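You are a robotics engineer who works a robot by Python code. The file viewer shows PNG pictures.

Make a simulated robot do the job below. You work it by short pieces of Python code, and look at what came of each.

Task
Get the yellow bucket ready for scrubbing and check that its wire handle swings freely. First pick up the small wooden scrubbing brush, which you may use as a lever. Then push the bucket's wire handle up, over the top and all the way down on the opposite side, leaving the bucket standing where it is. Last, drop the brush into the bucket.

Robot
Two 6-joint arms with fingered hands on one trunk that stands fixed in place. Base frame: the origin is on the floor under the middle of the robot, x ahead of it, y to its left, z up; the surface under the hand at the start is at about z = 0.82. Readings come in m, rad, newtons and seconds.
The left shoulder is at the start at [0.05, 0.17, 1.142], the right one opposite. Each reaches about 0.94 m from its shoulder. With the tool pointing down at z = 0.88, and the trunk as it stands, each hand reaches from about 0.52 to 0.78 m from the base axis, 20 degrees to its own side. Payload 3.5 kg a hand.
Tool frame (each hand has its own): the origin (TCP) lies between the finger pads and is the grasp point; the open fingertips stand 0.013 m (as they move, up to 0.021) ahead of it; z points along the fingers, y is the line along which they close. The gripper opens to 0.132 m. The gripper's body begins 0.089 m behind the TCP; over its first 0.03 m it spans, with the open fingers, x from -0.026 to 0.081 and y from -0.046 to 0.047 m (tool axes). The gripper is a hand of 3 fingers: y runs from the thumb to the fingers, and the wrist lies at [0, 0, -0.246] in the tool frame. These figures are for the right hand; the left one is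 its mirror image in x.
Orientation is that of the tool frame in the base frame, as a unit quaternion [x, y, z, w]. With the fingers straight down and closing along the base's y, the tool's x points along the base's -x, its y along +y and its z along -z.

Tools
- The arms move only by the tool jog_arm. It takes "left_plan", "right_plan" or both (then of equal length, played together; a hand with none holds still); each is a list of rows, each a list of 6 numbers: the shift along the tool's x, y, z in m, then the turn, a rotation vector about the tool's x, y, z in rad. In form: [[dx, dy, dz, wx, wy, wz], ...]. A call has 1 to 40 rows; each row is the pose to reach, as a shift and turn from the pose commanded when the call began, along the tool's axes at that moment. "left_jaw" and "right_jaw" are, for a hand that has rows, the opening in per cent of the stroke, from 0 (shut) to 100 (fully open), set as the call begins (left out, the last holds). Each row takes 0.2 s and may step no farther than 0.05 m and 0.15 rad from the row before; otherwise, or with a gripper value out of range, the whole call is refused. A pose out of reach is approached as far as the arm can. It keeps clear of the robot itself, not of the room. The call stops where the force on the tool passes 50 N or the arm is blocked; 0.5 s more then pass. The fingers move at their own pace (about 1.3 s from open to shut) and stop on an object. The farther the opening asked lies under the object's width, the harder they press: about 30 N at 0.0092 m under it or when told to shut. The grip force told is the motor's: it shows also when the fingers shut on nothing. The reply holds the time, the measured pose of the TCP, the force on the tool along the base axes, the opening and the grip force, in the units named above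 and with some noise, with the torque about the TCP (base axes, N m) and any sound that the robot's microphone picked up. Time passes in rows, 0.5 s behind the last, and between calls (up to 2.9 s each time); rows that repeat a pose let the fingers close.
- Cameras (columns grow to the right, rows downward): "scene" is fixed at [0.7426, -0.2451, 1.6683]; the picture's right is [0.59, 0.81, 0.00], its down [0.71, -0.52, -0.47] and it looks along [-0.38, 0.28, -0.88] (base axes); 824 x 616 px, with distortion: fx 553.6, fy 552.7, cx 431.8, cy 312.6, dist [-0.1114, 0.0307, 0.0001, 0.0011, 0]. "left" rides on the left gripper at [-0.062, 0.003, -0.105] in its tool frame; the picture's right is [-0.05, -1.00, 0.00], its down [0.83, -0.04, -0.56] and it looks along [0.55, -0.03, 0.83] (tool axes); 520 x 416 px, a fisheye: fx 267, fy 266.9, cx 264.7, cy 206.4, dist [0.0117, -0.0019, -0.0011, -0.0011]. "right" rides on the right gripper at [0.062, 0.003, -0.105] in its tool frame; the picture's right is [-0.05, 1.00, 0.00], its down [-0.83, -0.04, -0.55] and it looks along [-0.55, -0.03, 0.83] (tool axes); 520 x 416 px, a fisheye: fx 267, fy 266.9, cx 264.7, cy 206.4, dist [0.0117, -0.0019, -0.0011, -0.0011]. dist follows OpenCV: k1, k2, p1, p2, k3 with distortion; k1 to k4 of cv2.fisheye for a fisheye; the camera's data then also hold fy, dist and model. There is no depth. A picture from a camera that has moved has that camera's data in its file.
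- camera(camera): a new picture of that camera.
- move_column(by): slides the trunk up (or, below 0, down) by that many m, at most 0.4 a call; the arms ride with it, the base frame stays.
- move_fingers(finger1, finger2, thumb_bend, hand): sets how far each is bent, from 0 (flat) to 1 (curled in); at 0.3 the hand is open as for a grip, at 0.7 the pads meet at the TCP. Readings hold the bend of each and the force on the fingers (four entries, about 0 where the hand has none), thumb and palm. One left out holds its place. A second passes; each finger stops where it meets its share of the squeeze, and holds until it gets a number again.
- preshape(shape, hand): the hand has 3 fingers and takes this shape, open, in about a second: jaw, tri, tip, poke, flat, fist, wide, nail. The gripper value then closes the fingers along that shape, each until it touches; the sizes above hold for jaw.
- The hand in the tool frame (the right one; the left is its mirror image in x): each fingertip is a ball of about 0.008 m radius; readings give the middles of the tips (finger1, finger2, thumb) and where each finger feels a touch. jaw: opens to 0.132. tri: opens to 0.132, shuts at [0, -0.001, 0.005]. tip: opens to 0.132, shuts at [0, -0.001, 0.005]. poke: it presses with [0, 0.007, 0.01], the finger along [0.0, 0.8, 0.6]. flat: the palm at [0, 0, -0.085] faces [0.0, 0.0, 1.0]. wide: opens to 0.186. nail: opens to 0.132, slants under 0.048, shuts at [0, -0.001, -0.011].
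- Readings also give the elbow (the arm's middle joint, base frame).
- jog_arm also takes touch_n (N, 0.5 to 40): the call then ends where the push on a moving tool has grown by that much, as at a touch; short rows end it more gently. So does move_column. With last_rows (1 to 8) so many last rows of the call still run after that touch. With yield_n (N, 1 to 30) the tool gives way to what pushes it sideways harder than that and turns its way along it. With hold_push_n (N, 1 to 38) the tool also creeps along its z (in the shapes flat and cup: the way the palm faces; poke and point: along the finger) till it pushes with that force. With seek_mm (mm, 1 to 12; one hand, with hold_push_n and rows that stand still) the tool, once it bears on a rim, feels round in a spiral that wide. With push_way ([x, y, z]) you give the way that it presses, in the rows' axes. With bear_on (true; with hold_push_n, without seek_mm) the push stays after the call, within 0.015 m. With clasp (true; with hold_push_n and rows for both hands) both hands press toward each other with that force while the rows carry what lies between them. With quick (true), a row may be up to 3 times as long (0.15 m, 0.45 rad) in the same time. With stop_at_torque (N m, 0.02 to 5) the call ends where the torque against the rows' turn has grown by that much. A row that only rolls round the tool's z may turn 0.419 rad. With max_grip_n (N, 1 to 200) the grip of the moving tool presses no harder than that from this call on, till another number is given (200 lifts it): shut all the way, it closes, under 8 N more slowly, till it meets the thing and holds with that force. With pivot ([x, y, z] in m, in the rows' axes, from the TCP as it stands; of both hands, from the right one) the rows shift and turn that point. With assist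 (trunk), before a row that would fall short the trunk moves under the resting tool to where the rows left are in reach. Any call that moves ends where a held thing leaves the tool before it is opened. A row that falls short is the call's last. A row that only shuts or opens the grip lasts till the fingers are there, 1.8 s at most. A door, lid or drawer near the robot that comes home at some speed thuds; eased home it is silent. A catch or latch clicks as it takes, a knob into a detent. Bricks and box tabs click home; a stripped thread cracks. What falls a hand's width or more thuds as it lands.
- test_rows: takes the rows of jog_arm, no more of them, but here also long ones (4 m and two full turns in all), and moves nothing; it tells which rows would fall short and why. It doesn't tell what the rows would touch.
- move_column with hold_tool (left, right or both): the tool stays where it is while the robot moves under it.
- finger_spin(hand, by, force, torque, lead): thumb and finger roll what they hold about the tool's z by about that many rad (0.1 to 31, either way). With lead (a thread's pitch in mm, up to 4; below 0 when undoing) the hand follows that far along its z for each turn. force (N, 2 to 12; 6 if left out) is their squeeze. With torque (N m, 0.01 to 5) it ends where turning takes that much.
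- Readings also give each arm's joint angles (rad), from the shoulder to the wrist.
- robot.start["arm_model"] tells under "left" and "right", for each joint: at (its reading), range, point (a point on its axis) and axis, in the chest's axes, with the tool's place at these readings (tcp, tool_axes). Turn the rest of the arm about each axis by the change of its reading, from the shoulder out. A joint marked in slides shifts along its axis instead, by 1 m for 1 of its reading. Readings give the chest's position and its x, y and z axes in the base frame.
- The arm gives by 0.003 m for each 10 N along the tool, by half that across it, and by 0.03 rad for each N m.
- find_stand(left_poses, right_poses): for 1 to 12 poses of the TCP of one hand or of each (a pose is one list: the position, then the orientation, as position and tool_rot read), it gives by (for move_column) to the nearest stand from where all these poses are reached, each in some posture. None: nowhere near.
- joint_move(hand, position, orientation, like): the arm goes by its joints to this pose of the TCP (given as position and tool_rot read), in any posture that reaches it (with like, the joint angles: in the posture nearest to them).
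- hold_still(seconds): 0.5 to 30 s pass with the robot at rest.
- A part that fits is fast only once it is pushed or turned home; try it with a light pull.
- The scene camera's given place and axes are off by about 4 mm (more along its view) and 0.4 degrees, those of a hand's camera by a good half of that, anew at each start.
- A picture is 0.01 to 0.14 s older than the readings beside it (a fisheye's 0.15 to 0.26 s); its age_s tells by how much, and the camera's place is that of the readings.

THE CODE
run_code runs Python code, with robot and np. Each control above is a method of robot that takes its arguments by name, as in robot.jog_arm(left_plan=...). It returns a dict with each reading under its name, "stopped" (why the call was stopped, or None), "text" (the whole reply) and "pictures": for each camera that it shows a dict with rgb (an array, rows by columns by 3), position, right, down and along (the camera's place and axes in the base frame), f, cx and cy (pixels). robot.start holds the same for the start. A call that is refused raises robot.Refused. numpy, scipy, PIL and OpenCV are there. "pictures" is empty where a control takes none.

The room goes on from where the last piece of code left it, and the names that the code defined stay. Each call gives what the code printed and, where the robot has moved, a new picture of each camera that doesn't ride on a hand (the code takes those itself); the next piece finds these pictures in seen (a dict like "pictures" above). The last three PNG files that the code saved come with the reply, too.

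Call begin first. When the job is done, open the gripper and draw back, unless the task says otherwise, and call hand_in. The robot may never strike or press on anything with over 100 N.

Request:
begin()

```text
The code runs in /workdir/runs/start0.
t: 0.0
left_position: [0.3935, 0.4299, 1.0981]
left_tool_rot: [-0.001, 1.0, 0.001, 0.001]
left_wrist_force: [0.4, 0.0, 0.8]
left_ft_torque: [-0.01, 0.0, 0.0]
left_width: 0.1319
left_gripper_force: 0.1
left_shape: jaw
left_bend: [0.3, 0.3, 0.3]
left_finger forces: [0.0, 0.0, 0.0, 0.1, 0.0, 0.0]
left_fingertips: [[-0.0124, 0.0741, 0.0044], [0.0117, 0.0742, 0.005], [0.0002, -0.0752, 0.0037]]
left_joint angles: [0.648, 2.014, 0.0, 0.056, 0.0, -2.011, 0.923]
left_elbow: [0.3196, 0.374, 1.303]
right_position: [0.5455, -0.387, 1.0641]
right_tool_rot: [0.0, 1.0, 0.0, 0.001]
right_wrist_force: [-1.1, 0.5, 0.7]
right_ft_torque: [-0.01, 0.01, -0.02]
right_width: 0.1317
right_gripper_force: 0.0
right_shape: jaw
right_bend: [0.3, 0.3, 0.3]
right_finger forces: [0.0, 0.0, 0.1, 0.1, 0.0, 0.0]
right_fingertips: [[0.012, 0.074, 0.0047], [-0.0118, 0.074, 0.0049], [0.0, -0.0754, 0.0036]]
right_joint angles: [0.414, 1.874, 0.0, 0.145, 0.0, -1.874, -1.984]
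right_elbow: [0.4546, -0.3493, 1.2823]
trunk travel left (down, up): [-0.627, 0.083]
chest position: [0.0003, 0.0002, 1.1409]
chest axes: [[1.0, -0.0002, -0.0007], [0.0002, 1.0, -0.0001], [0.0007, 0.0001, 1.0]]
at 0 s; pictures: scene
```

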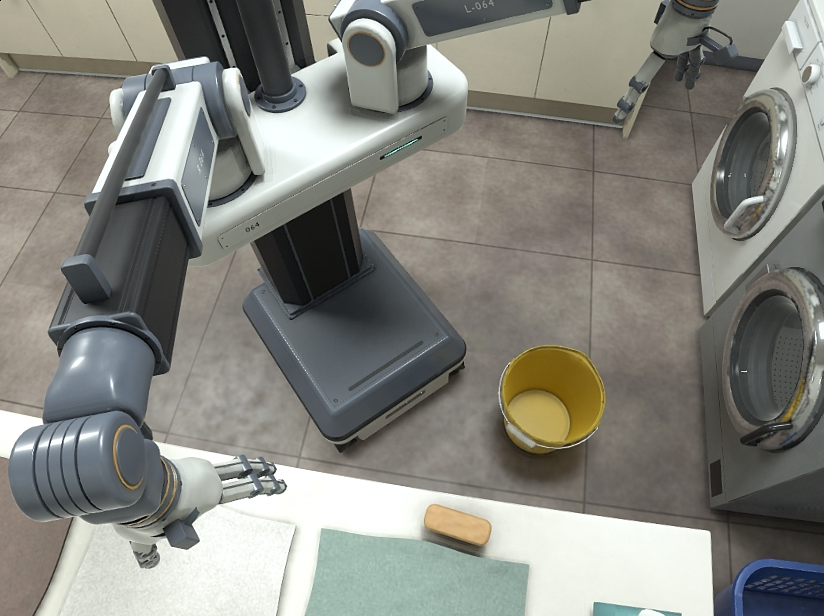

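```python
import numpy as np, cv2
from PIL import Image
print(robot.start.keys())
print(robot.start['arm_model'])
p=robot.start['pictures']['scene']
print({k:v for k,v in p.items() if k!='rgb'})
im=Image.fromarray(p['rgb'])
im.crop((400,300,660,580)).resize((1040,1120),Image.LANCZOS).save('z.png')
for c in ['left','right']:
    r=robot.camera(camera=c)
    q=r['pictures'][c]
    print({k:v for k,v in q.items() if k!='rgb'})
    Image.fromarray(q['rgb']).resize((1040,832),Image.LANCZOS).save(c+'.png')
```

```text
dict_keys(['stopped', 'text', 't', 'left_position', 'left_tool_rot', 'left_wrist_force', 'left_ft_torque', 'left_width', 'left_gripper_force', 'left_shape', 'left_bend', 'left_finger forces', 'left_fingertips', 'left_joint angles', 'left_elbow', 'right_position', 'right_tool_rot', 'right_wrist_force', 'right_ft_torque', 'right_width', 'right_gripper_force', 'right_shape', 'right_bend', 'right_finger forces', 'right_fingertips', 'right_joint angles', 'right_elbow', 'trunk travel left (down, up)', 'chest position', 'chest axes', 'pictures', 'arm_model'])
{'left': {'at': [0.64752, 2.01481, 0.0, 0.05515, 0.0, -2.0101, 0.9231], 'range': [[-1.8675, 1.8675], [0.66323, 2.40855], [0.0, 0.0], [0.0, 0.27925], [-2.86234, 2.86234], [-2.00713, 2.00713], [-3.00197, 3.00197]], 'point': [[0.0493, 0.1699, -0.1292], [0.0492, 0.1699, 0.0008], [0.2651, 0.3333, 0.1298], [0.3192, 0.3743, 0.1622], [0.3192, 0.3743, 0.1622], [0.3912, 0.4287, 0.2052], [0.3915, 0.4289, 0.1402]], 'axis': [[-0.0007, -0.0001, 1.0], [0.6032, -0.7976, 0.0004], [0.0, 0.0, 0.0], [0.7199, 0.5447, 0.4302], [-0.7199, -0.5447, -0.4302], [0.6032, -0.7976, 0.0003], [-0.0045, -0.003, 1.0]], 'slides': [False, False, False, True, False, False, False], 'tcp': [0.3923, 0.4295, -0.0412], 'tool_axes': [[-1.0, 0.0002, -0.0045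], [0.0002, 1.0, 0.003], [0.0045, 0.003, -1.0]]}, 'right': {'at': [0.41364, 1.87448, 0.0, 0.14521, -0.00017, -1.87413, -1.98444], 'range': [[-1.8675, 1.8675], [0.66323, 2.40855], [0.0, 0.0], [0.0, 0.27925], [-2.86234, 2.86234], [-2.00713, 2.00713], [-3.00197, 3.00197]], 'point': [[0.0493, -0.1701, -0.1292], [0.0492, -0.1701, 0.0008], [0.3112, -0.2851, 0.0907], [0.4555, -0.3485, 0.1402], [0.4555, -0.3485, 0.1402], [0.5429, -0.3869, 0.1702], [0.5429, -0.3869, 0.1052]], 'axis': [[0.0007, 0.0001, -1.0], [-0.402, -0.9156, -0.0003], [0.0, 0.0, 0.0], [0.8735, -0.3836, 0.2997], [0.8735, -0.3836, 0.2997], [-0.4021, -0.9156, -0.0001], [0.0011, -0.0003, -1.0]], 'slides': [False, False, False, True, False, False, False], 'tcp': [0.5431, -0.387, -0.0762], 'tool_axes': [[-1.0, 0.0001, -0.0011], [0.0001, 1.0, -0.0003], [0.0011, -0.0003, -1.0]]}}
{'position': array([ 0.7426, -0.2451,  1.6683]), 'right': array([0.5921, 0.8059, 0.    ]), 'down': array([ 0.7116, -0.5229, -0.4692]), 'along': array([-0.3781,  0.2778, -0.8831]), 'f': 553.6, 'cx': 431.8, 'cy': 312.6, 'fy': 552.7, 'dist': array([-1.114e-01,  3.070e-02,  1.000e-04,  1.100e-03,  0.000e+00]), 'model': 'radial', 'age_s': 0.102}
{'position': array([0.4566, 0.4325, 1.2038]), 'right': array([ 0.0529, -0.9986, -0.0022]), 'down': array([-0.8322, -0.0454,  0.5526]), 'along': array([-0.552 , -0.0274, -0.8334]), 'f': 267.0, 'cx': 264.7, 'cy': 206.4, 'fy': 266.9, 'dist': array([ 0.0117, -0.0019, -0.0011, -0.0011]), 'model': 'fisheye', 'age_s': 0.226}
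{'position': array([ 0.4822, -0.3847,  1.1679]), 'right': array([ 0.0524,  0.9986, -0.0011]), 'down': array([ 0.8313, -0.043 ,  0.554 ]), 'along': array([ 0.5533, -0.0299, -0.8325]), 'f': 267.0, 'cx': 264.7, 'cy': 206.4, 'fy': 266.9, 'dist': array([ 0.0117, -0.0019, -0.0011, -0.0011]), 'model': 'fisheye', 'age_s': 0.171}
at 0 s; pictures: z.png, left.png, right.png
```

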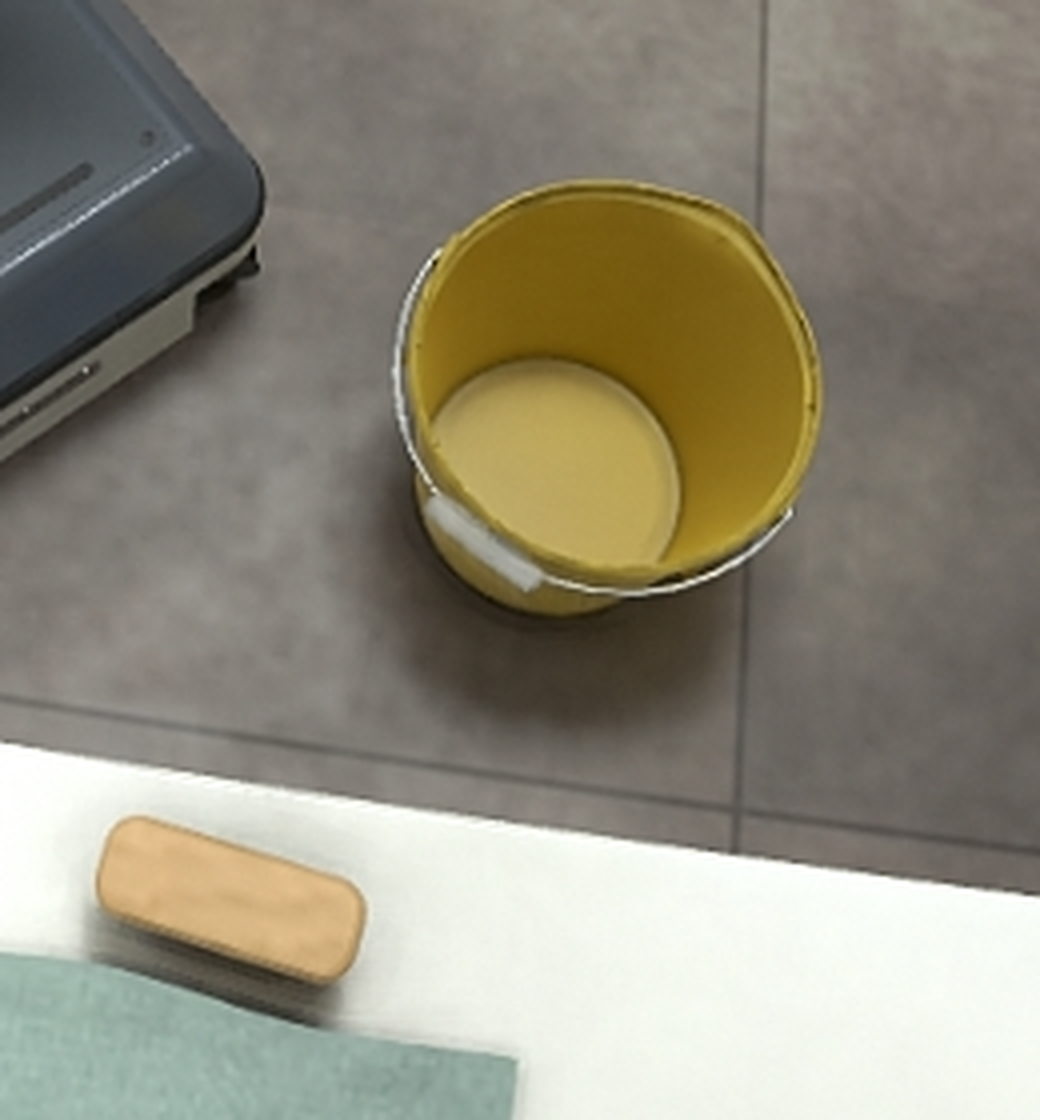

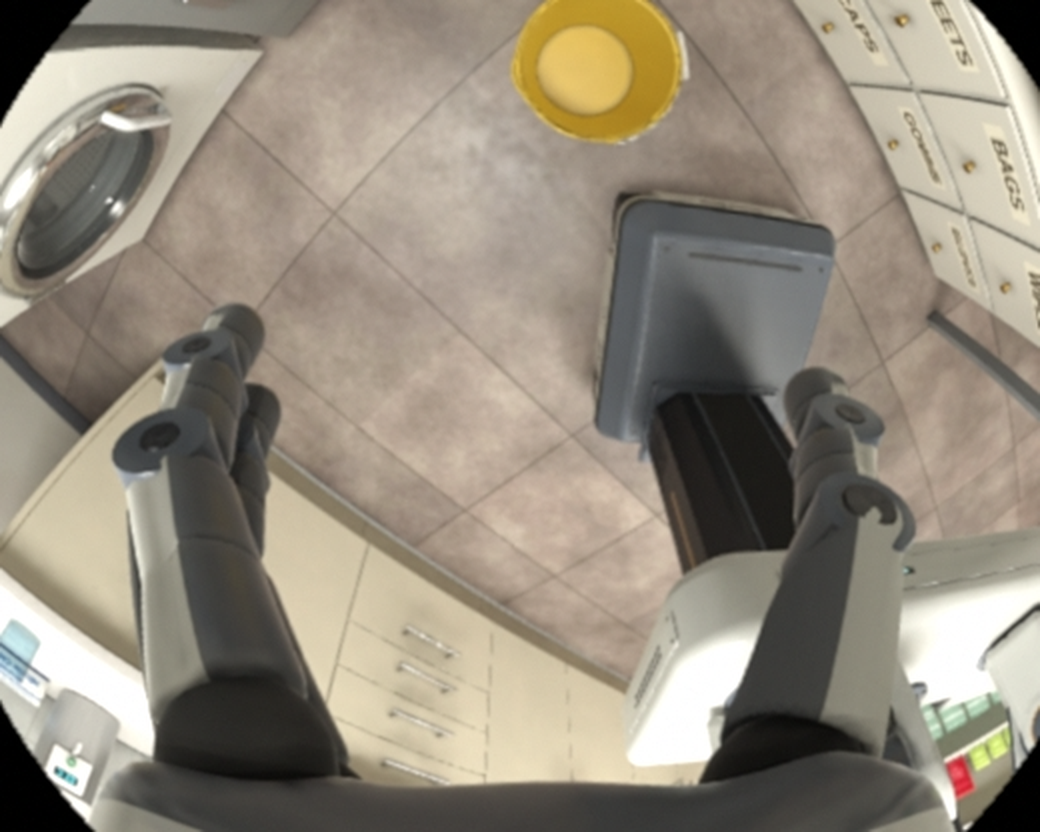

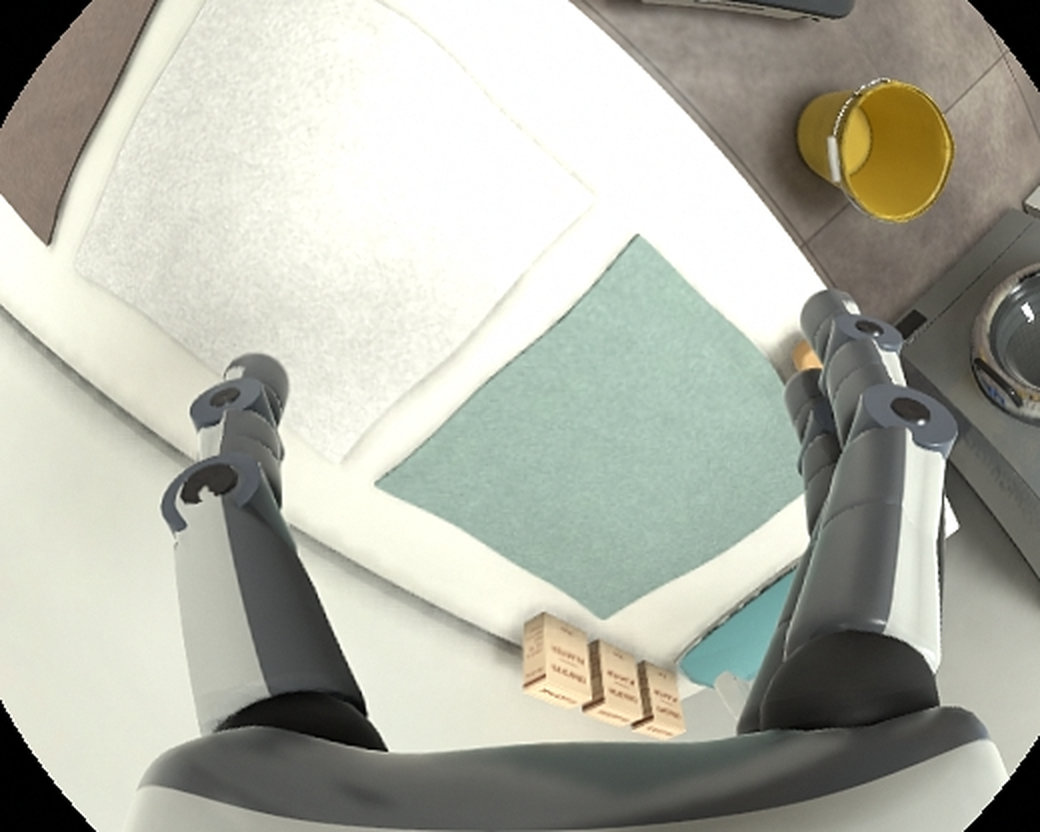

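```python
from scipy.spatial.transform import Rotation as Rot
from scipy.optimize import least_squares
np.set_printoptions(precision=4,suppress=True)
def Kof(p): return np.array([[p['f'],0,p['cx']],[0,p['fy'],p['cy']],[0,0,1.]])
def Rof(p): return np.array([p['right'],p['down'],p['along']]).T
def rays(p,uv):
    uv=np.array(uv,float).reshape(-1,1,2)
    if p['model']=='fisheye': n=cv2.fisheye.undistortPoints(uv,Kof(p),np.array(p['dist']).reshape(4,1))
    else: n=cv2.undistortPointsIter(uv,Kof(p),np.array(p['dist']),None,None,(3,100,1e-9))
    n=n.reshape(-1,2); d=np.c_[n,np.ones(len(n))]@Rof(p).T
    return d/np.linalg.norm(d,axis=1)[:,None]
def onz(p,uv,z):
    d=rays(p,uv); o=np.array(p['position'])
    return o+d*((z-o[2])/d[:,2])[:,None]
def proj(p,X):
    X=np.array(X,float).reshape(-1,3); c=(X-np.array(p['position']))@Rof(p)
    if p['model']=='fisheye':
        r=np.hypot(c[:,0],c[:,1]); th=np.arctan2(r,c[:,2]); k=p['dist']
        td=th*(1+k[0]*th**2+k[1]*th**4+k[2]*th**6+k[3]*th**8); s=td/np.maximum(r,1e-9)
        return np.c_[p['f']*c[:,0]*s+p['cx'],p['fy']*c[:,1]*s+p['cy']]
    u,_=cv2.projectPoints(c,np.zeros(3),np.zeros(3),Kof(p),np.array(p['dist'])); return u.reshape(-1,2)
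def tri(obs):
    A=np.zeros((3,3));b=np.zeros(3)
    for p,uv in obs:
        d=rays(p,uv)[0]; M=np.eye(3)-np.outer(d,d); A+=M; b+=M@np.array(p['position'])
    X=np.linalg.solve(A,b)
    return X,[np.round(proj(p,X)[0]-np.array(uv),1) for p,uv in obs]
def cam(c): return robot.camera(camera=c)['pictures'][c]
def crop(p,box,s,name,pts=None,grid=None):
    x0,y0,x1,y1=box
    im=np.array(Image.fromarray(p['rgb']).crop(box).resize((int((x1-x0)*s),int((y1-y0)*s)),Image.BICUBIC))
    if grid:
        for x in range((x0//grid+1)*grid,x1,grid):
            X=int((x+.5-x0)*s); cv2.line(im,(X,0),(X,10),(255,0,0),1); cv2.putText(im,str(x),(X-12,22),0,0.4,(255,0,0),1)
        for y in range((y0//grid+1)*grid,y1,grid):
            Y=int((y+.5-y0)*s); cv2.line(im,(0,Y),(10,Y),(255,0,0),1); cv2.putText(im,str(y),(12,Y+4),0,0.4,(255,0,0),1)
    if pts is not None:
        for u,v in pts:
            if np.isfinite(u) and abs(u)<5000 and abs(v)<5000: cv2.circle(im,(int((u+.5-x0)*s),int((v+.5-y0)*s)),2,(255,0,255),-1)
    Image.fromarray(im).save(name)
S0=robot.start['pictures']['scene']; L0=cam('left'); R0=cam('right')
# grip centre
print(tri([(S0,(521,435.5)),(L0,(342,27)),(R0,(417,80))]))
print('bottom',onz(S0,[(538,419)],0.005),onz(L0,[(292.5,35)],0.005))
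print('rim c',tri([(S0,(553,395.5)),(L0,(299,29)),(R0,(449,75))]))
print('brush',onz(S0,[(458,525),(425,517),(491,534)],0.855))
print('edge',onz(S0,[(0,411),(300,468),(500,503),(710,530),(714,600)],0.82))
```

```text
(array([0.5673, 0.1753, 0.2374]), [array([0.1, 1. ]), array([-0. ,  0.1]), array([ 0.4, -0.3])])
bottom [[0.5281 0.3219 0.005 ]] [[0.5296 0.3225 0.005 ]]
rim c (array([0.5336, 0.322 , 0.2381]), [array([ 1. , -0.3]), array([0.3, 1.6]), array([-0.4,  1.1])])
brush [[ 0.6879 -0.1596  0.855 ]
 [ 0.6517 -0.1904  0.855 ]
 [ 0.725  -0.13    0.855 ]]
edge [[ 0.099  -0.6782  0.82  ]
 [ 0.4772 -0.3006  0.82  ]
 [ 0.6977 -0.0866  0.82  ]
 [ 0.9196  0.1377  0.82  ]
 [ 0.9891  0.0702  0.82  ]]
at 0 s; pictures: none, as the robot has not moved
```

```python
from scipy.spatial.transform import Slerp
ST=dict(robot.start)
def upd(r):
    global ST
    ST=r; return r
def pose(h): return np.array(ST[h+'_position']),Rot.from_quat(ST[h+'_tool_rot'])
def mkrows(h,wps,ds=0.03,dr=0.1):
    p0,R0_=pose(h); rows=[]; pa,Ra=p0,R0_
    for pb,Rb in wps:
        pb=np.array(pb,float); Rb=Ra if Rb is None else Rb
        n=max(1,int(np.ceil(max(np.linalg.norm(pb-pa)/ds,(Ra.inv()*Rb).magnitude()/dr))))
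        rv=(Ra.inv()*Rb).as_rotvec()
        for i in range(1,n+1):
            p=pa+(pb-pa)*i/n; R=Ra*Rot.from_rotvec(rv*i/n)
            rows.append([float(x) for x in list(R0_.inv().apply(p-p0))+list((R0_.inv()*R).as_rotvec())])
        pa,Ra=pb,Rb
    return rows
def show(h):
    p,R=pose(h)
    print(h,'pos',p,'z',R.apply([0,0,1]),'x',R.apply([1,0,0]),'F',ST[h+'_wrist_force'],'w',ST[h+'_width'],'gf',ST[h+'_gripper_force'],'q',ST[h+'_joint angles'],'chest',ST['chest position'][2],'stop',ST['stopped'])
def go(h,wps,ds=0.03,dr=0.1,**kw):
    rows=mkrows(h,wps,ds,dr); assert len(rows)<=40,len(rows)
    r=upd(robot.jog_arm(**{h+'_plan':rows},**kw)); show(h)
    for l in r['text'].split('\n'):
        if not (l.startswith(('left_','right_','chest','trunk','t:'))): print('  >',l)
    return r
def test(h,wps,ds=0.04,dr=0.12):
    rows=mkrows(h,wps,ds,dr); print(robot.test_rows(**{h+'_plan':rows})['text'])
def Rzx(z,x):
    z=np.array(z,float); z/=np.linalg.norm(z); x=np.array(x,float); x=x-z*(x@z); x/=np.linalg.norm(x)
    return Rot.from_matrix(np.array([x,np.cross(z,x),z]).T)
def Rlean(az,t):
    a=np.array([np.cos(np.radians(az)),np.sin(np.radians(az)),0]); t=np.radians(t)
    return Rzx(a*np.sin(t)+np.array([0,0,-np.cos(t)]),-a*np.cos(t)+np.array([0,0,-np.sin(t)]))
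print('washers',onz(S0,[(693,183),(703,315),(700,328),(711,508)],0))
print('back cab',onz(S0,[(470,108),(620,126)],0))
print('base',onz(S0,[(466,350),(335,440),(243,305)],0.15))
print('cabinet foot',onz(L0,[(465,155)],0))
test('left',[((0.58,0.36,0.62),Rlean(0,0))])
test('right',[((0.64,-0.2,1.0),Rlean(39.5,0))])
```

```text
washers [[ 0.1738  1.4789 -0.    ]
 [ 0.5963  1.0369  0.    ]
 [ 0.6237  0.9885  0.    ]
 [ 1.0496  0.5578  0.    ]]
back cab [[-0.684   1.008   0.    ]
 [-0.2255  1.4663  0.    ]]
base [[ 0.2558  0.2398  0.15  ]
 [ 0.2574 -0.2241  0.15  ]
 [-0.2843 -0.2341  0.15  ]]
cabinet foot [[ 0.0817 -0.7534  0.    ]]
every row is in reach
left fingertips at the last pose, as now bent (base frame): [[0.592, 0.434, 0.617], [0.568, 0.434, 0.617], [0.58, 0.285, 0.618]]
every row is in reach
right fingertips at the last pose, as now bent (base frame): [[0.582, -0.15, 0.996], [0.601, -0.135, 0.996], [0.686, -0.258, 0.996]]
at 0 s; pictures: scene
```

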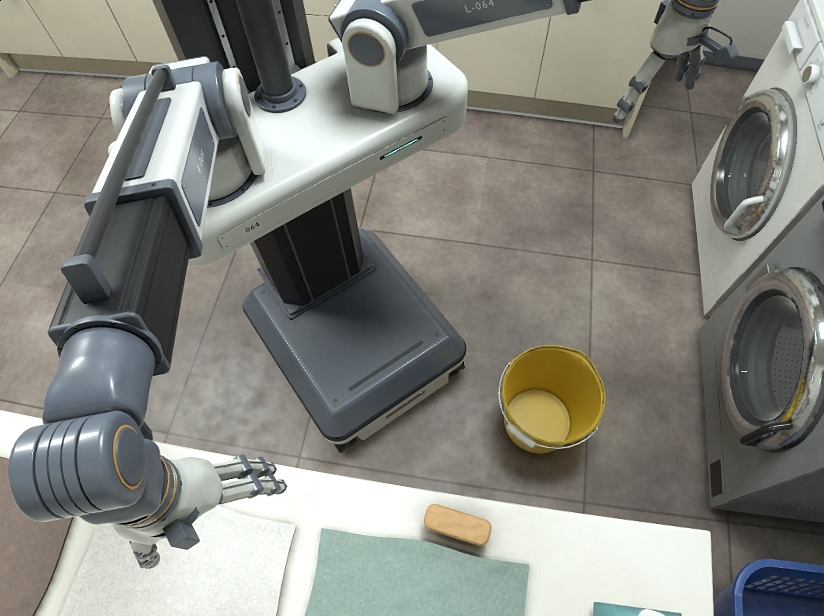

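```python
go('left',[((0.58,0.36,0.62),Rlean(0,0))])
robot.hold_still(seconds=0.6)
L1=cam('left'); crop(L1,(0,0,520,416),2,'left.png',grid=50)
go('right',[((0.66,-0.19,1.0),Rlean(39.5,0))])
upd(robot.hold_still(seconds=0.6))
R1=cam('right'); crop(R1,(0,0,520,416),2,'right.png',grid=50)
```

```text
left pos [0.5803 0.3599 0.6225] z [-0.     0.002 -1.   ] x [-1.    -0.002 -0.   ] F [-0.7, -0.5, -0.5] w 0.1319 gf 0.0 q [0.344, 1.121, 0.0, 0.204, -0.002, -1.117, 1.227] chest 1.1409 stop None
  > left joints allow a turn about the tool's z of: [4.189, -1.745]
right pos [ 0.6603 -0.1895  1.0006] z [-0.0012 -0.0026 -1.    ] x [-0.7714 -0.6363  0.0026] F [-0.3, -0.4, -1.2] w 0.1317 gf 0.0 q [0.033, 1.744, 0.0, 0.199, -0.003, -1.745, -2.29] chest 1.1409 stop None
  > right joints allow a turn about the tool's z of: [5.236, -0.698]
at 9 s; pictures: scene, left.png, right.png
```

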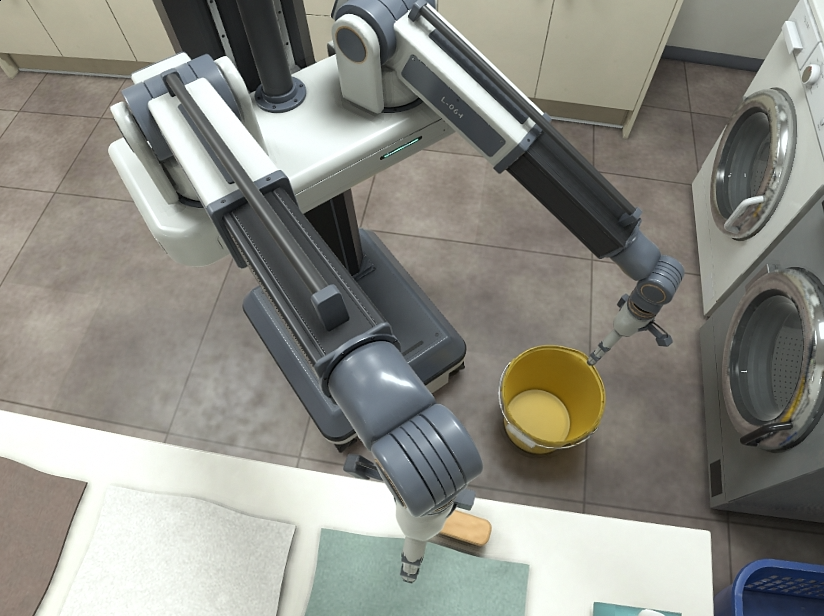

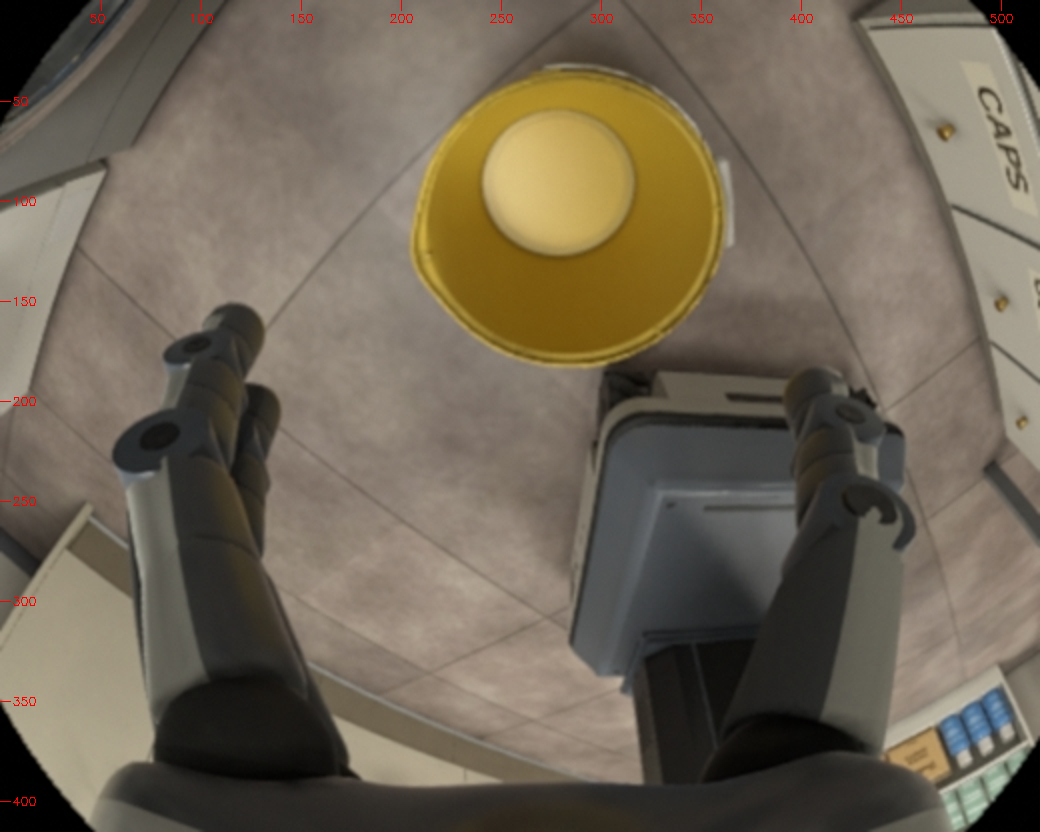

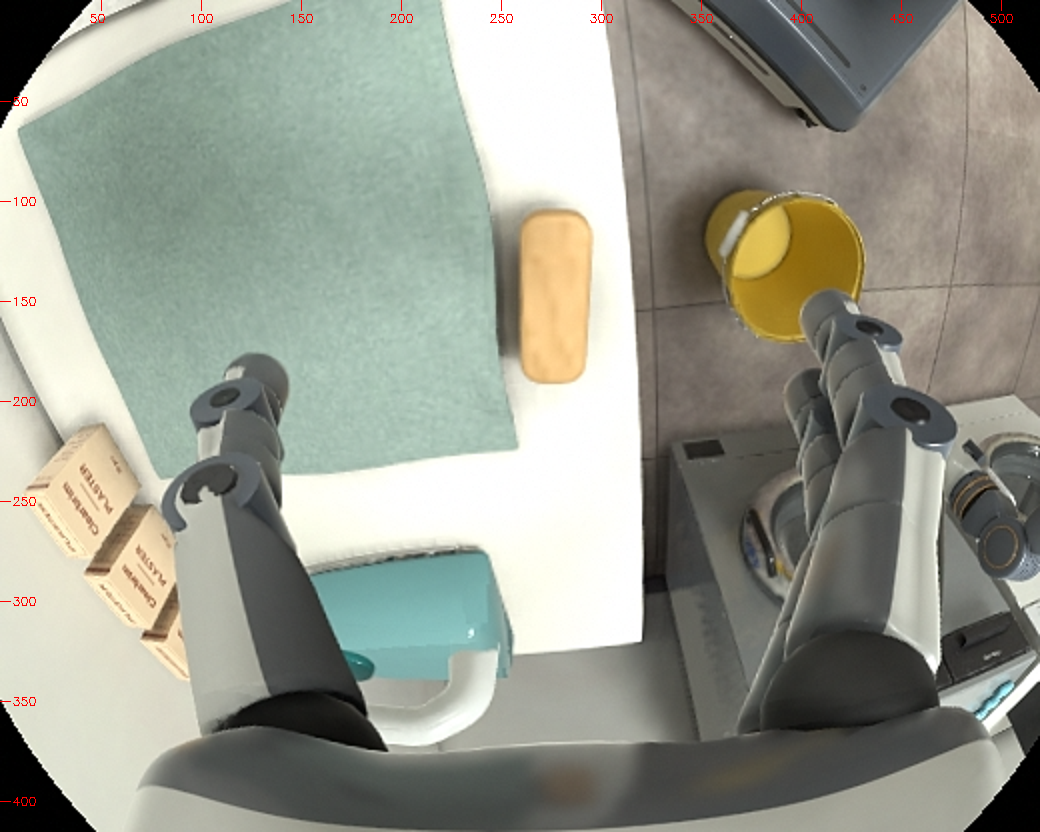

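```python
def brushmask(p,box):
    x0,y0,x1,y1=box; s=4
    im=np.array(Image.fromarray(p['rgb']).crop(box).resize(((x1-x0)*s,(y1-y0)*s),Image.BICUBIC)).astype(int)
    m=((im[...,0]-im[...,2])>45)&(im[...,0]>150)
    cs,_=cv2.findContours(m.astype(np.uint8),cv2.RETR_EXTERNAL,cv2.CHAIN_APPROX_NONE)
    c=max(cs,key=len).reshape(-1,2)
    return (c+.5)/s-.5+[x0,y0]
cS=brushmask(S0,(410,490,510,560)); cR=brushmask(R1,(250,95,305,200))
for z in [0.84,0.85,0.86,0.87]:
    for p,c in [(S0,cS),(R1,cR)]:
        print(z,np.round(np.hstack(cv2.minAreaRect((onz(p,c,z)[:,:2]*1000).astype(np.float32))),1))
go('right',[((0.63,-0.208,0.95),Rlean(39.5,30))])
upd(robot.hold_still(seconds=0.6))
R2=cam('right'); crop(R2,(0,0,520,416),2,'right.png',grid=50)
crop(S0,(410,490,510,570),10,'z.png',grid=10)
```

```text
0.84 [ 684.7 -158.    96.3   36.7   36.5]
0.84 [ 685.5 -155.2  100.8   37.8   36.2]
0.85 [ 685.4 -159.    95.2   36.2   36.5]
0.85 [ 682.6 -158.    97.    36.4   36.2]
0.86 [ 686.1 -160.1   94.    35.8   36.5]
0.86 [ 679.7 -160.7   93.2   35.    36.2]
0.87 [ 686.8 -161.1   92.8   35.3   36.5]
0.87 [ 676.8 -163.4   89.4   33.5   36.2]
right pos [ 0.6281 -0.2087  0.9514] z [ 0.3886  0.3179 -0.8648] x [-0.6674 -0.55   -0.5021] F [0.0, 0.0, -0.2] w 0.1317 gf 0.0 q [0.239, 1.618, 0.0, 0.075, 0.428, -1.306, -2.548] chest 1.1409 stop None
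  > right joints allow a turn about the tool's z of: [5.411, -0.349]
at 11 s; pictures: scene, right.png, z.png
```

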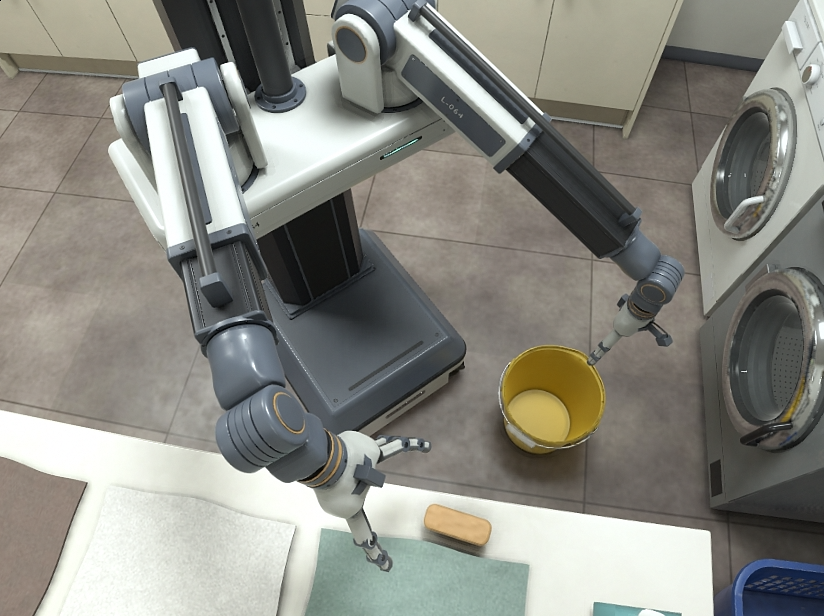

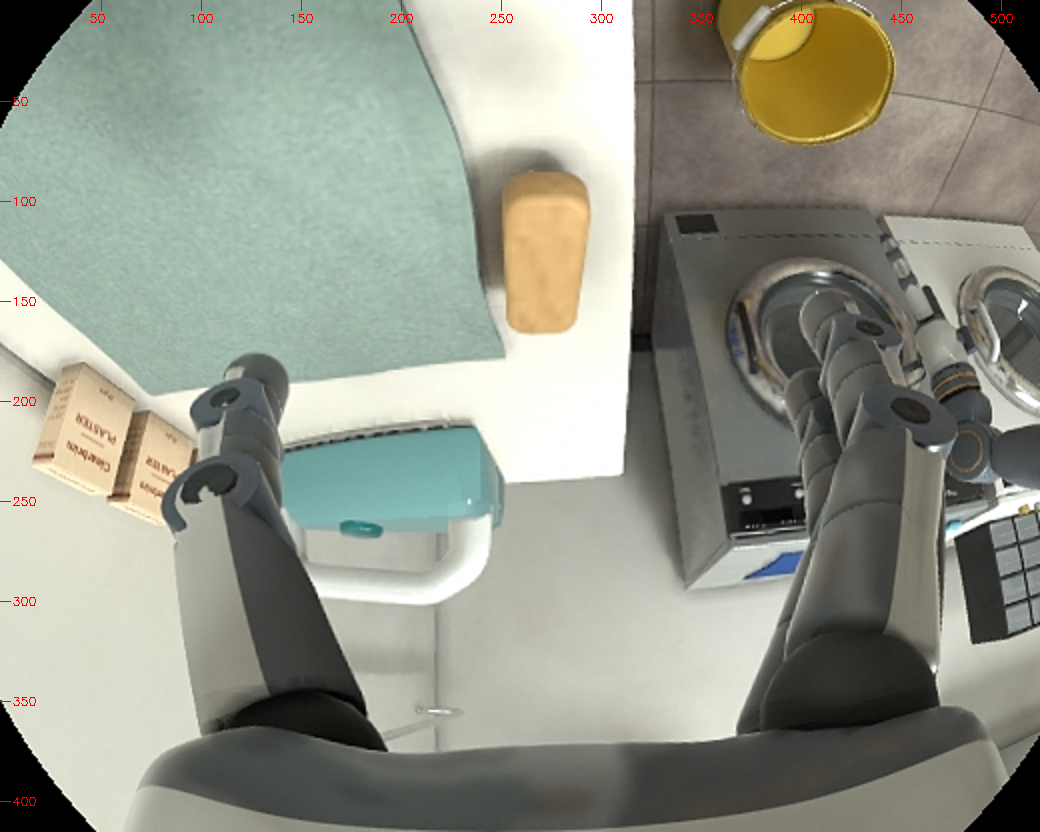

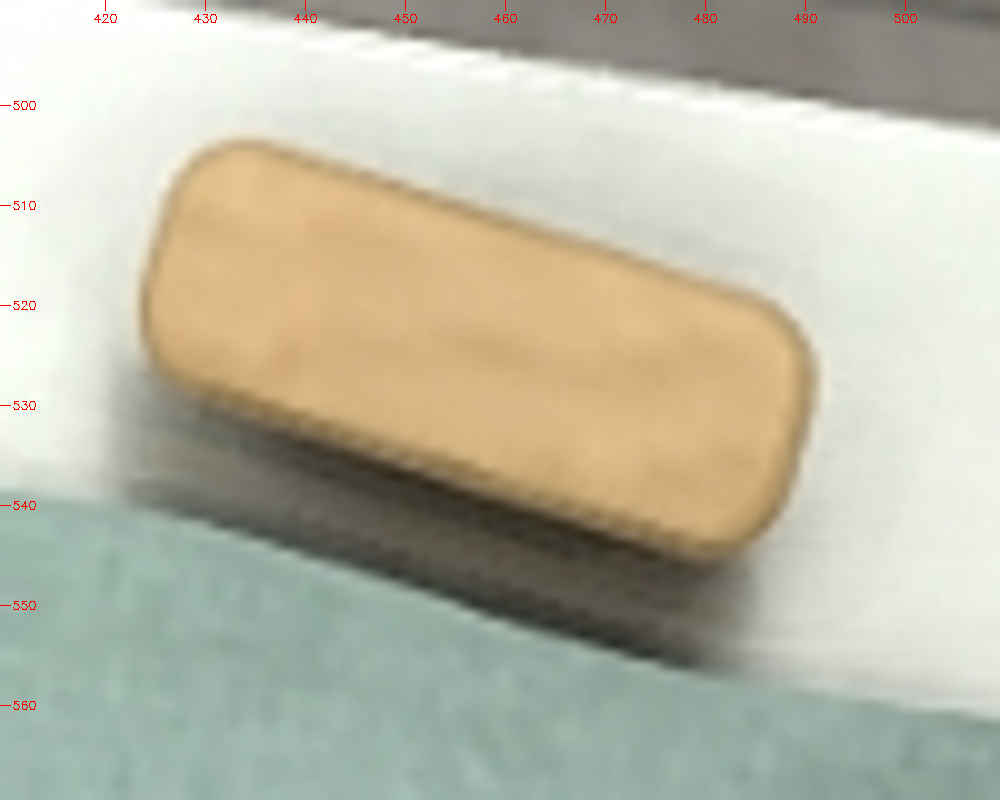

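```python
wp=[((0.60,-0.10,0.98),Rlean(0,10)),((0.60,-0.05,0.90),Rlean(-50,30))]
test('right',wp)
go('right',wp)
upd(robot.hold_still(seconds=0.6))
R3=cam('right'); crop(R3,(0,0,520,416),2,'right.png',grid=50)
print(proj(R3,[[0.683,-0.159,0.85]]))
```

```text
every row is in reach
right fingertips at the last pose, as now bent (base frame): [[0.652, 0.005, 0.889], [0.665, -0.011, 0.901], [0.544, -0.099, 0.895]]
right pos [ 0.5994 -0.049   0.8995] z [ 0.325  -0.3804 -0.8658] x [-0.5528  0.6664 -0.5003] F [-0.2, 0.2, 0.2] w 0.1317 gf 0.0 q [-0.429, 1.515, 0.0, 0.096, -0.511, -1.384, -0.201] chest 1.1409 stop None
  > right joints allow a turn about the tool's z of: [3.142, -2.793]
[[263.1092 216.211 ]]
at 15 s; pictures: scene, right.png
```

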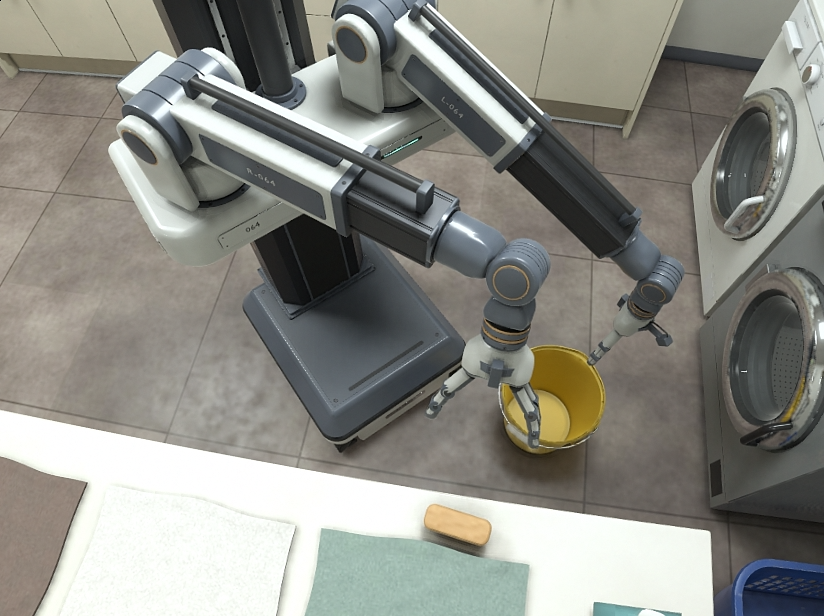

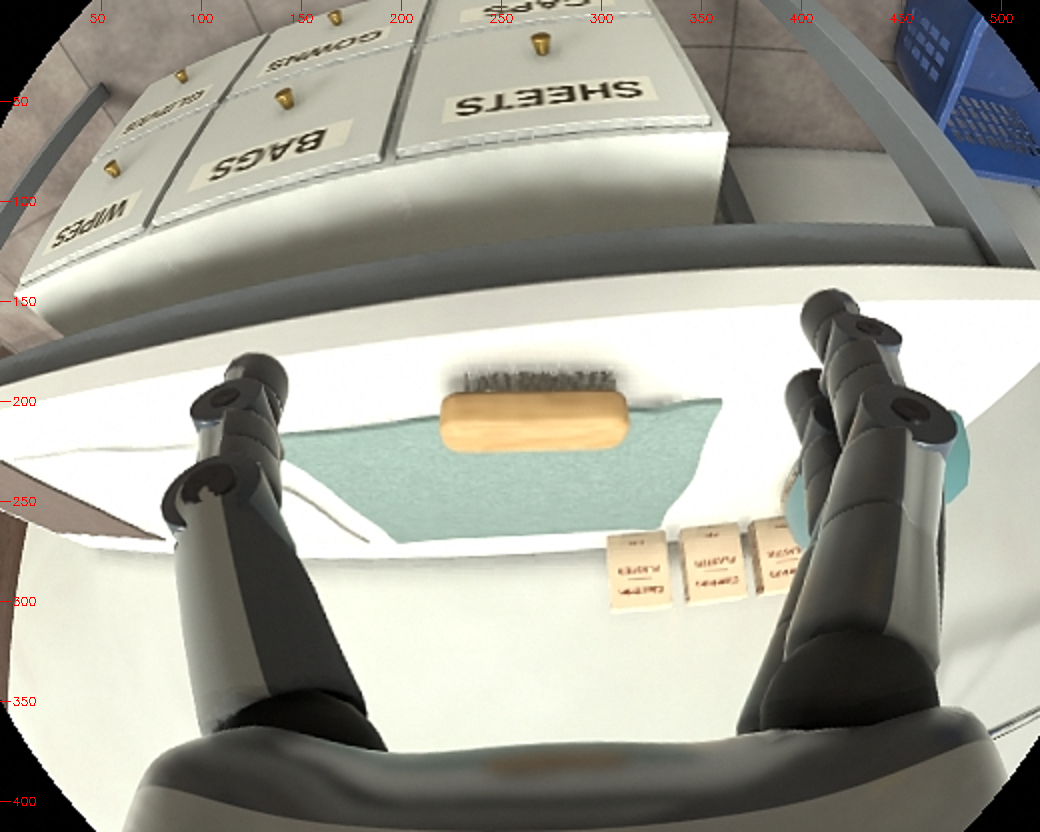

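```python
cR2=brushmask(R2,(240,75,305,175)); cR3=brushmask(R3,(210,185,325,235))
def brushpts(q):
    x,y,yaw,L,W,zt,zb,rc,re=q; P=[]
    for sx in (1,-1):
        for sy in (1,-1):
            for a in np.linspace(0,np.pi/2,7):
                for b in np.linspace(0,np.pi/2,5):
                    r=rc-re+re*np.cos(b)
                    for z in (zt-re+re*np.sin(b),zb+re-re*np.sin(b)):
                        P.append([sx*(L/2-rc+r*np.cos(a)),sy*(W/2-rc+r*np.sin(a)),z])
    P=Rot.from_euler('z',yaw).apply(P)+[x,y,0]; return P
D=np.array([[np.cos(a),np.sin(a)] for a in np.linspace(0,2*np.pi,32,endpoint=False)])
def res(q,views):
    P=brushpts(q); out=[]
    for p,c,w in views: out+=list(w*((proj(p,P)@D.T).max(0)-(c@D.T).max(0)))
    return np.array(out+[(q[8]-0.003)*500])
s=least_squares(res,[0.683,-0.159,0.633,0.094,0.036,0.855,0.84,0.01,0.003],args=([(R1,cR,1),(R2,cR2,1),(R3,cR3,1)],),x_scale=0.01)
print(s.x,np.std(s.fun)); BR=s.x
print(res(BR,[(S0,cS,1)]))
crop(R3,(200,160,340,250),7,'z.png',pts=proj(R3,brushpts(BR))[::5],grid=10)
print(tri([(R3,(360.5,199)),(R2,(252,178)),(R1,(258,224)),(S0,(528.5,564))]))
print(onz(R3,[(233,186),(306,185)],0.82))
```

```text
[ 0.6841 -0.1561  0.6252  0.0946  0.0355  0.8538  0.8345  0.0116  0.0057] 0.8720613764842793
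[ 0.8419  0.3684 -0.0023 -0.2945 -0.6506 -0.6638 -0.8128 -0.7804 -0.7171
 -1.099  -2.1647 -2.3525 -2.4312 -2.2693 -1.8569 -1.5176 -0.9234 -0.7475
 -0.4472  0.0831  0.5204  0.9408  1.3572  1.7094  2.1114  2.1138  1.7895
  1.8479  1.8354  1.6477  1.4244  1.15    1.3582]
(array([ 0.7879, -0.1072,  0.8221]), [array([0. , 0.1]), array([-0.9, -0.4]), array([-0.1,  0.2]), array([ 0.3, -1. ])])
[[ 0.6533 -0.169   0.82  ]
 [ 0.7138 -0.1251  0.82  ]]
at 15 s; pictures: z.png
```

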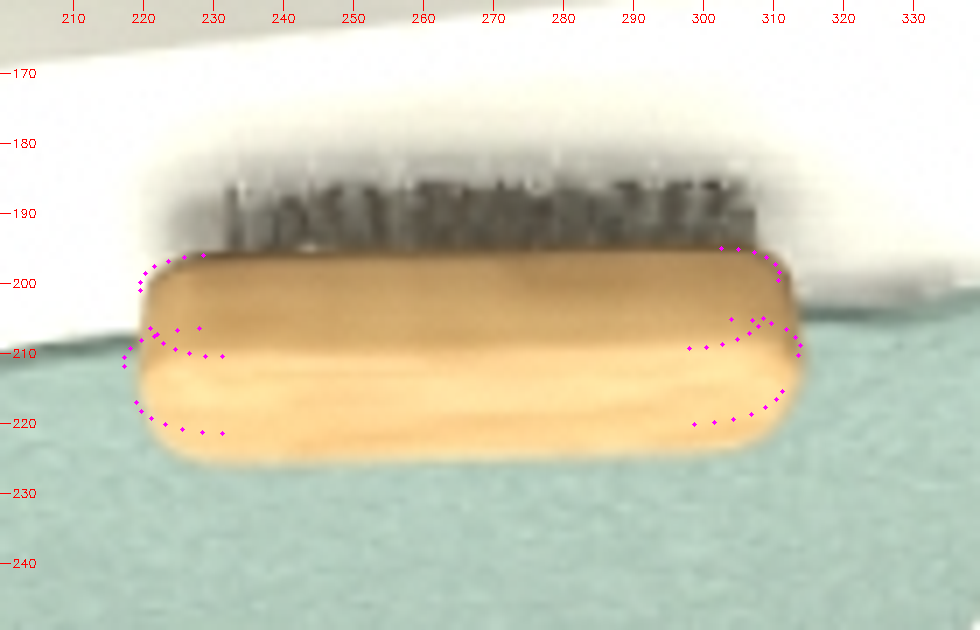

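```python
AZ=36.0; a_=np.array([np.cos(np.radians(AZ)),np.sin(np.radians(AZ)),0])
BC=np.array([0.684,-0.157,0.8445]); Rg=Rlean(AZ,22)
G=BC-a_*0.019
zt=Rg.apply([0,0,1])
go('right',[((0.60,-0.10,0.98),Rlean(0,10)),(G-zt*0.09,Rg)])
for j in (26,50):
    r=upd(robot.jog_arm(right_plan=[[0]*6]*6,right_jaw=j)); print(j,r['right_width'],r['right_fingertips'],r['right_bend'])
show('right')
R4=cam('right'); crop(R4,(0,0,520,416),2,'right.png',pts=proj(R4,brushpts(BR))[::5],grid=50)
```

```text
right pos [ 0.6446 -0.189   0.9287] z [ 0.2982  0.225  -0.9276] x [-0.7506 -0.545  -0.3736] F [0.3, -0.5, -0.3] w 0.1317 gf 0.1 q [0.143, 1.6, 0.0, 0.105, 0.278, -1.33, -2.372] chest 1.1409 stop None
  > right joints allow a turn about the tool's z of: [5.236, -0.524]
26 0.0342 [[0.0117, 0.0241, 0.0046], [-0.012, 0.0248, 0.0052], [-0.0004, -0.026, 0.0036]] [0.6, 0.6, 0.6]
50 0.0653 [[0.0118, 0.0415, 0.0054], [-0.0126, 0.0409, 0.0047], [0.0004, -0.042, 0.0047]] [0.5, 0.5, 0.5]
right pos [ 0.6443 -0.1886  0.9289] z [ 0.3013  0.2233 -0.927 ] x [-0.7521 -0.542  -0.3749] F [-0.5, 0.0, -0.9] w 0.0653 gf 0.1 q [0.141, 1.6, 0.0, 0.105, 0.276, -1.328, -2.368] chest 1.1409 stop None
at 24 s; pictures: scene, right.png
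```

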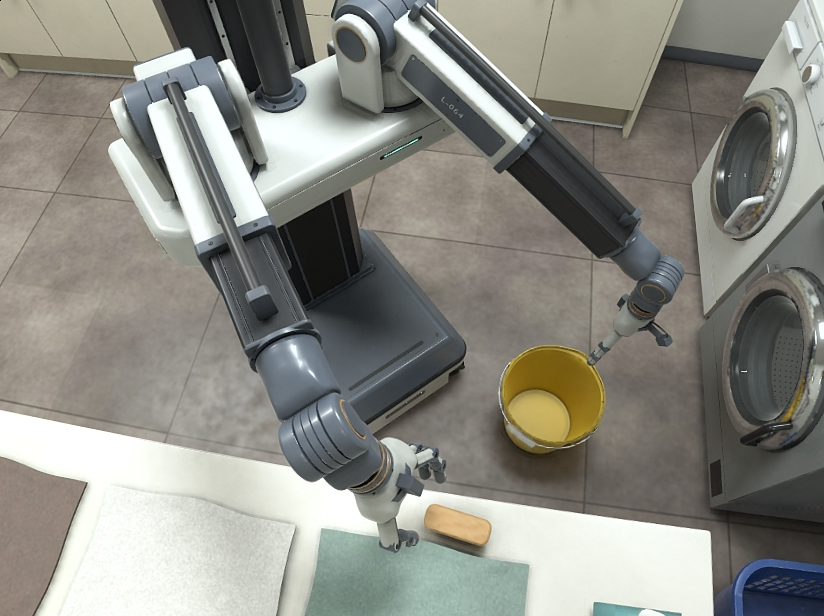

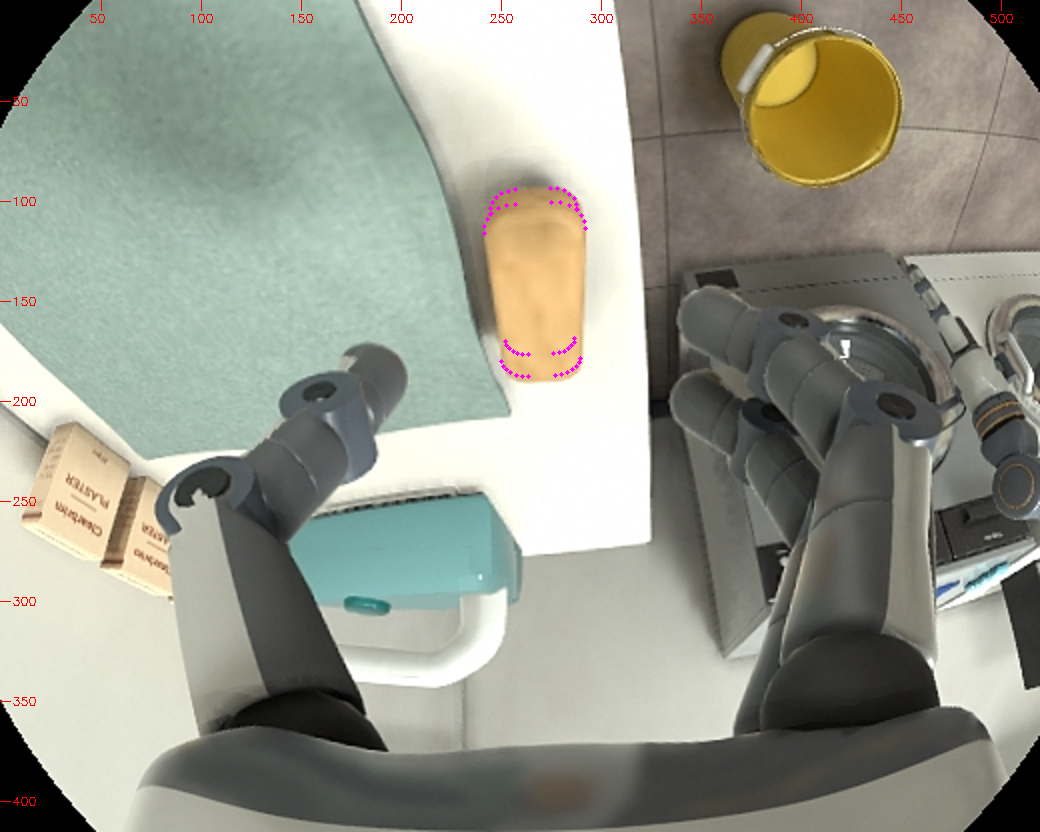

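```python
T=G-zt*0.005
go('right',[(T-zt*0.03,Rg)],ds=0.015)
go('right',[(T,Rg)],ds=0.008,touch_n=4)
upd(robot.hold_still(seconds=0.5)); show('right'); print(T)
R5=cam('right'); crop(R5,(130,60,400,330),4,'right.png',pts=proj(R5,brushpts(BR))[::5],grid=50)
```

```text
right pos [ 0.6553 -0.1752  0.8749] z [ 0.3059  0.2212 -0.926 ] x [-0.7492 -0.5442 -0.3775] F [0.1, 0.7, -0.4] w 0.0653 gf 0.1 q [0.113, 1.501, 0.0, 0.115, 0.272, -1.22, -2.37] chest 1.1409 stop None
  > right joints allow a turn about the tool's z of: [5.236, -0.524]
right pos [ 0.6671 -0.1719  0.8501] z [ 0.2987  0.2124 -0.9304] x [-0.7532 -0.5462 -0.3665] F [0.8, -0.1, -0.2] w 0.0653 gf 0.0 q [0.098, 1.457, 0.0, 0.129, 0.264, -1.18, -2.363] chest 1.1409 stop None
  > right joints allow a turn about the tool's z of: [5.236, -0.524]
right pos [ 0.6688 -0.1699  0.8495] z [ 0.2987  0.2124 -0.9304] x [-0.7532 -0.5462 -0.3665] F [0.1, 0.9, -0.2] w 0.0653 gf 0.1 q [0.096, 1.457, 0.0, 0.129, 0.264, -1.18, -2.363] chest 1.1409 stop None
[ 0.6671 -0.1693  0.8491]
at 27 s; pictures: scene, right.png
```

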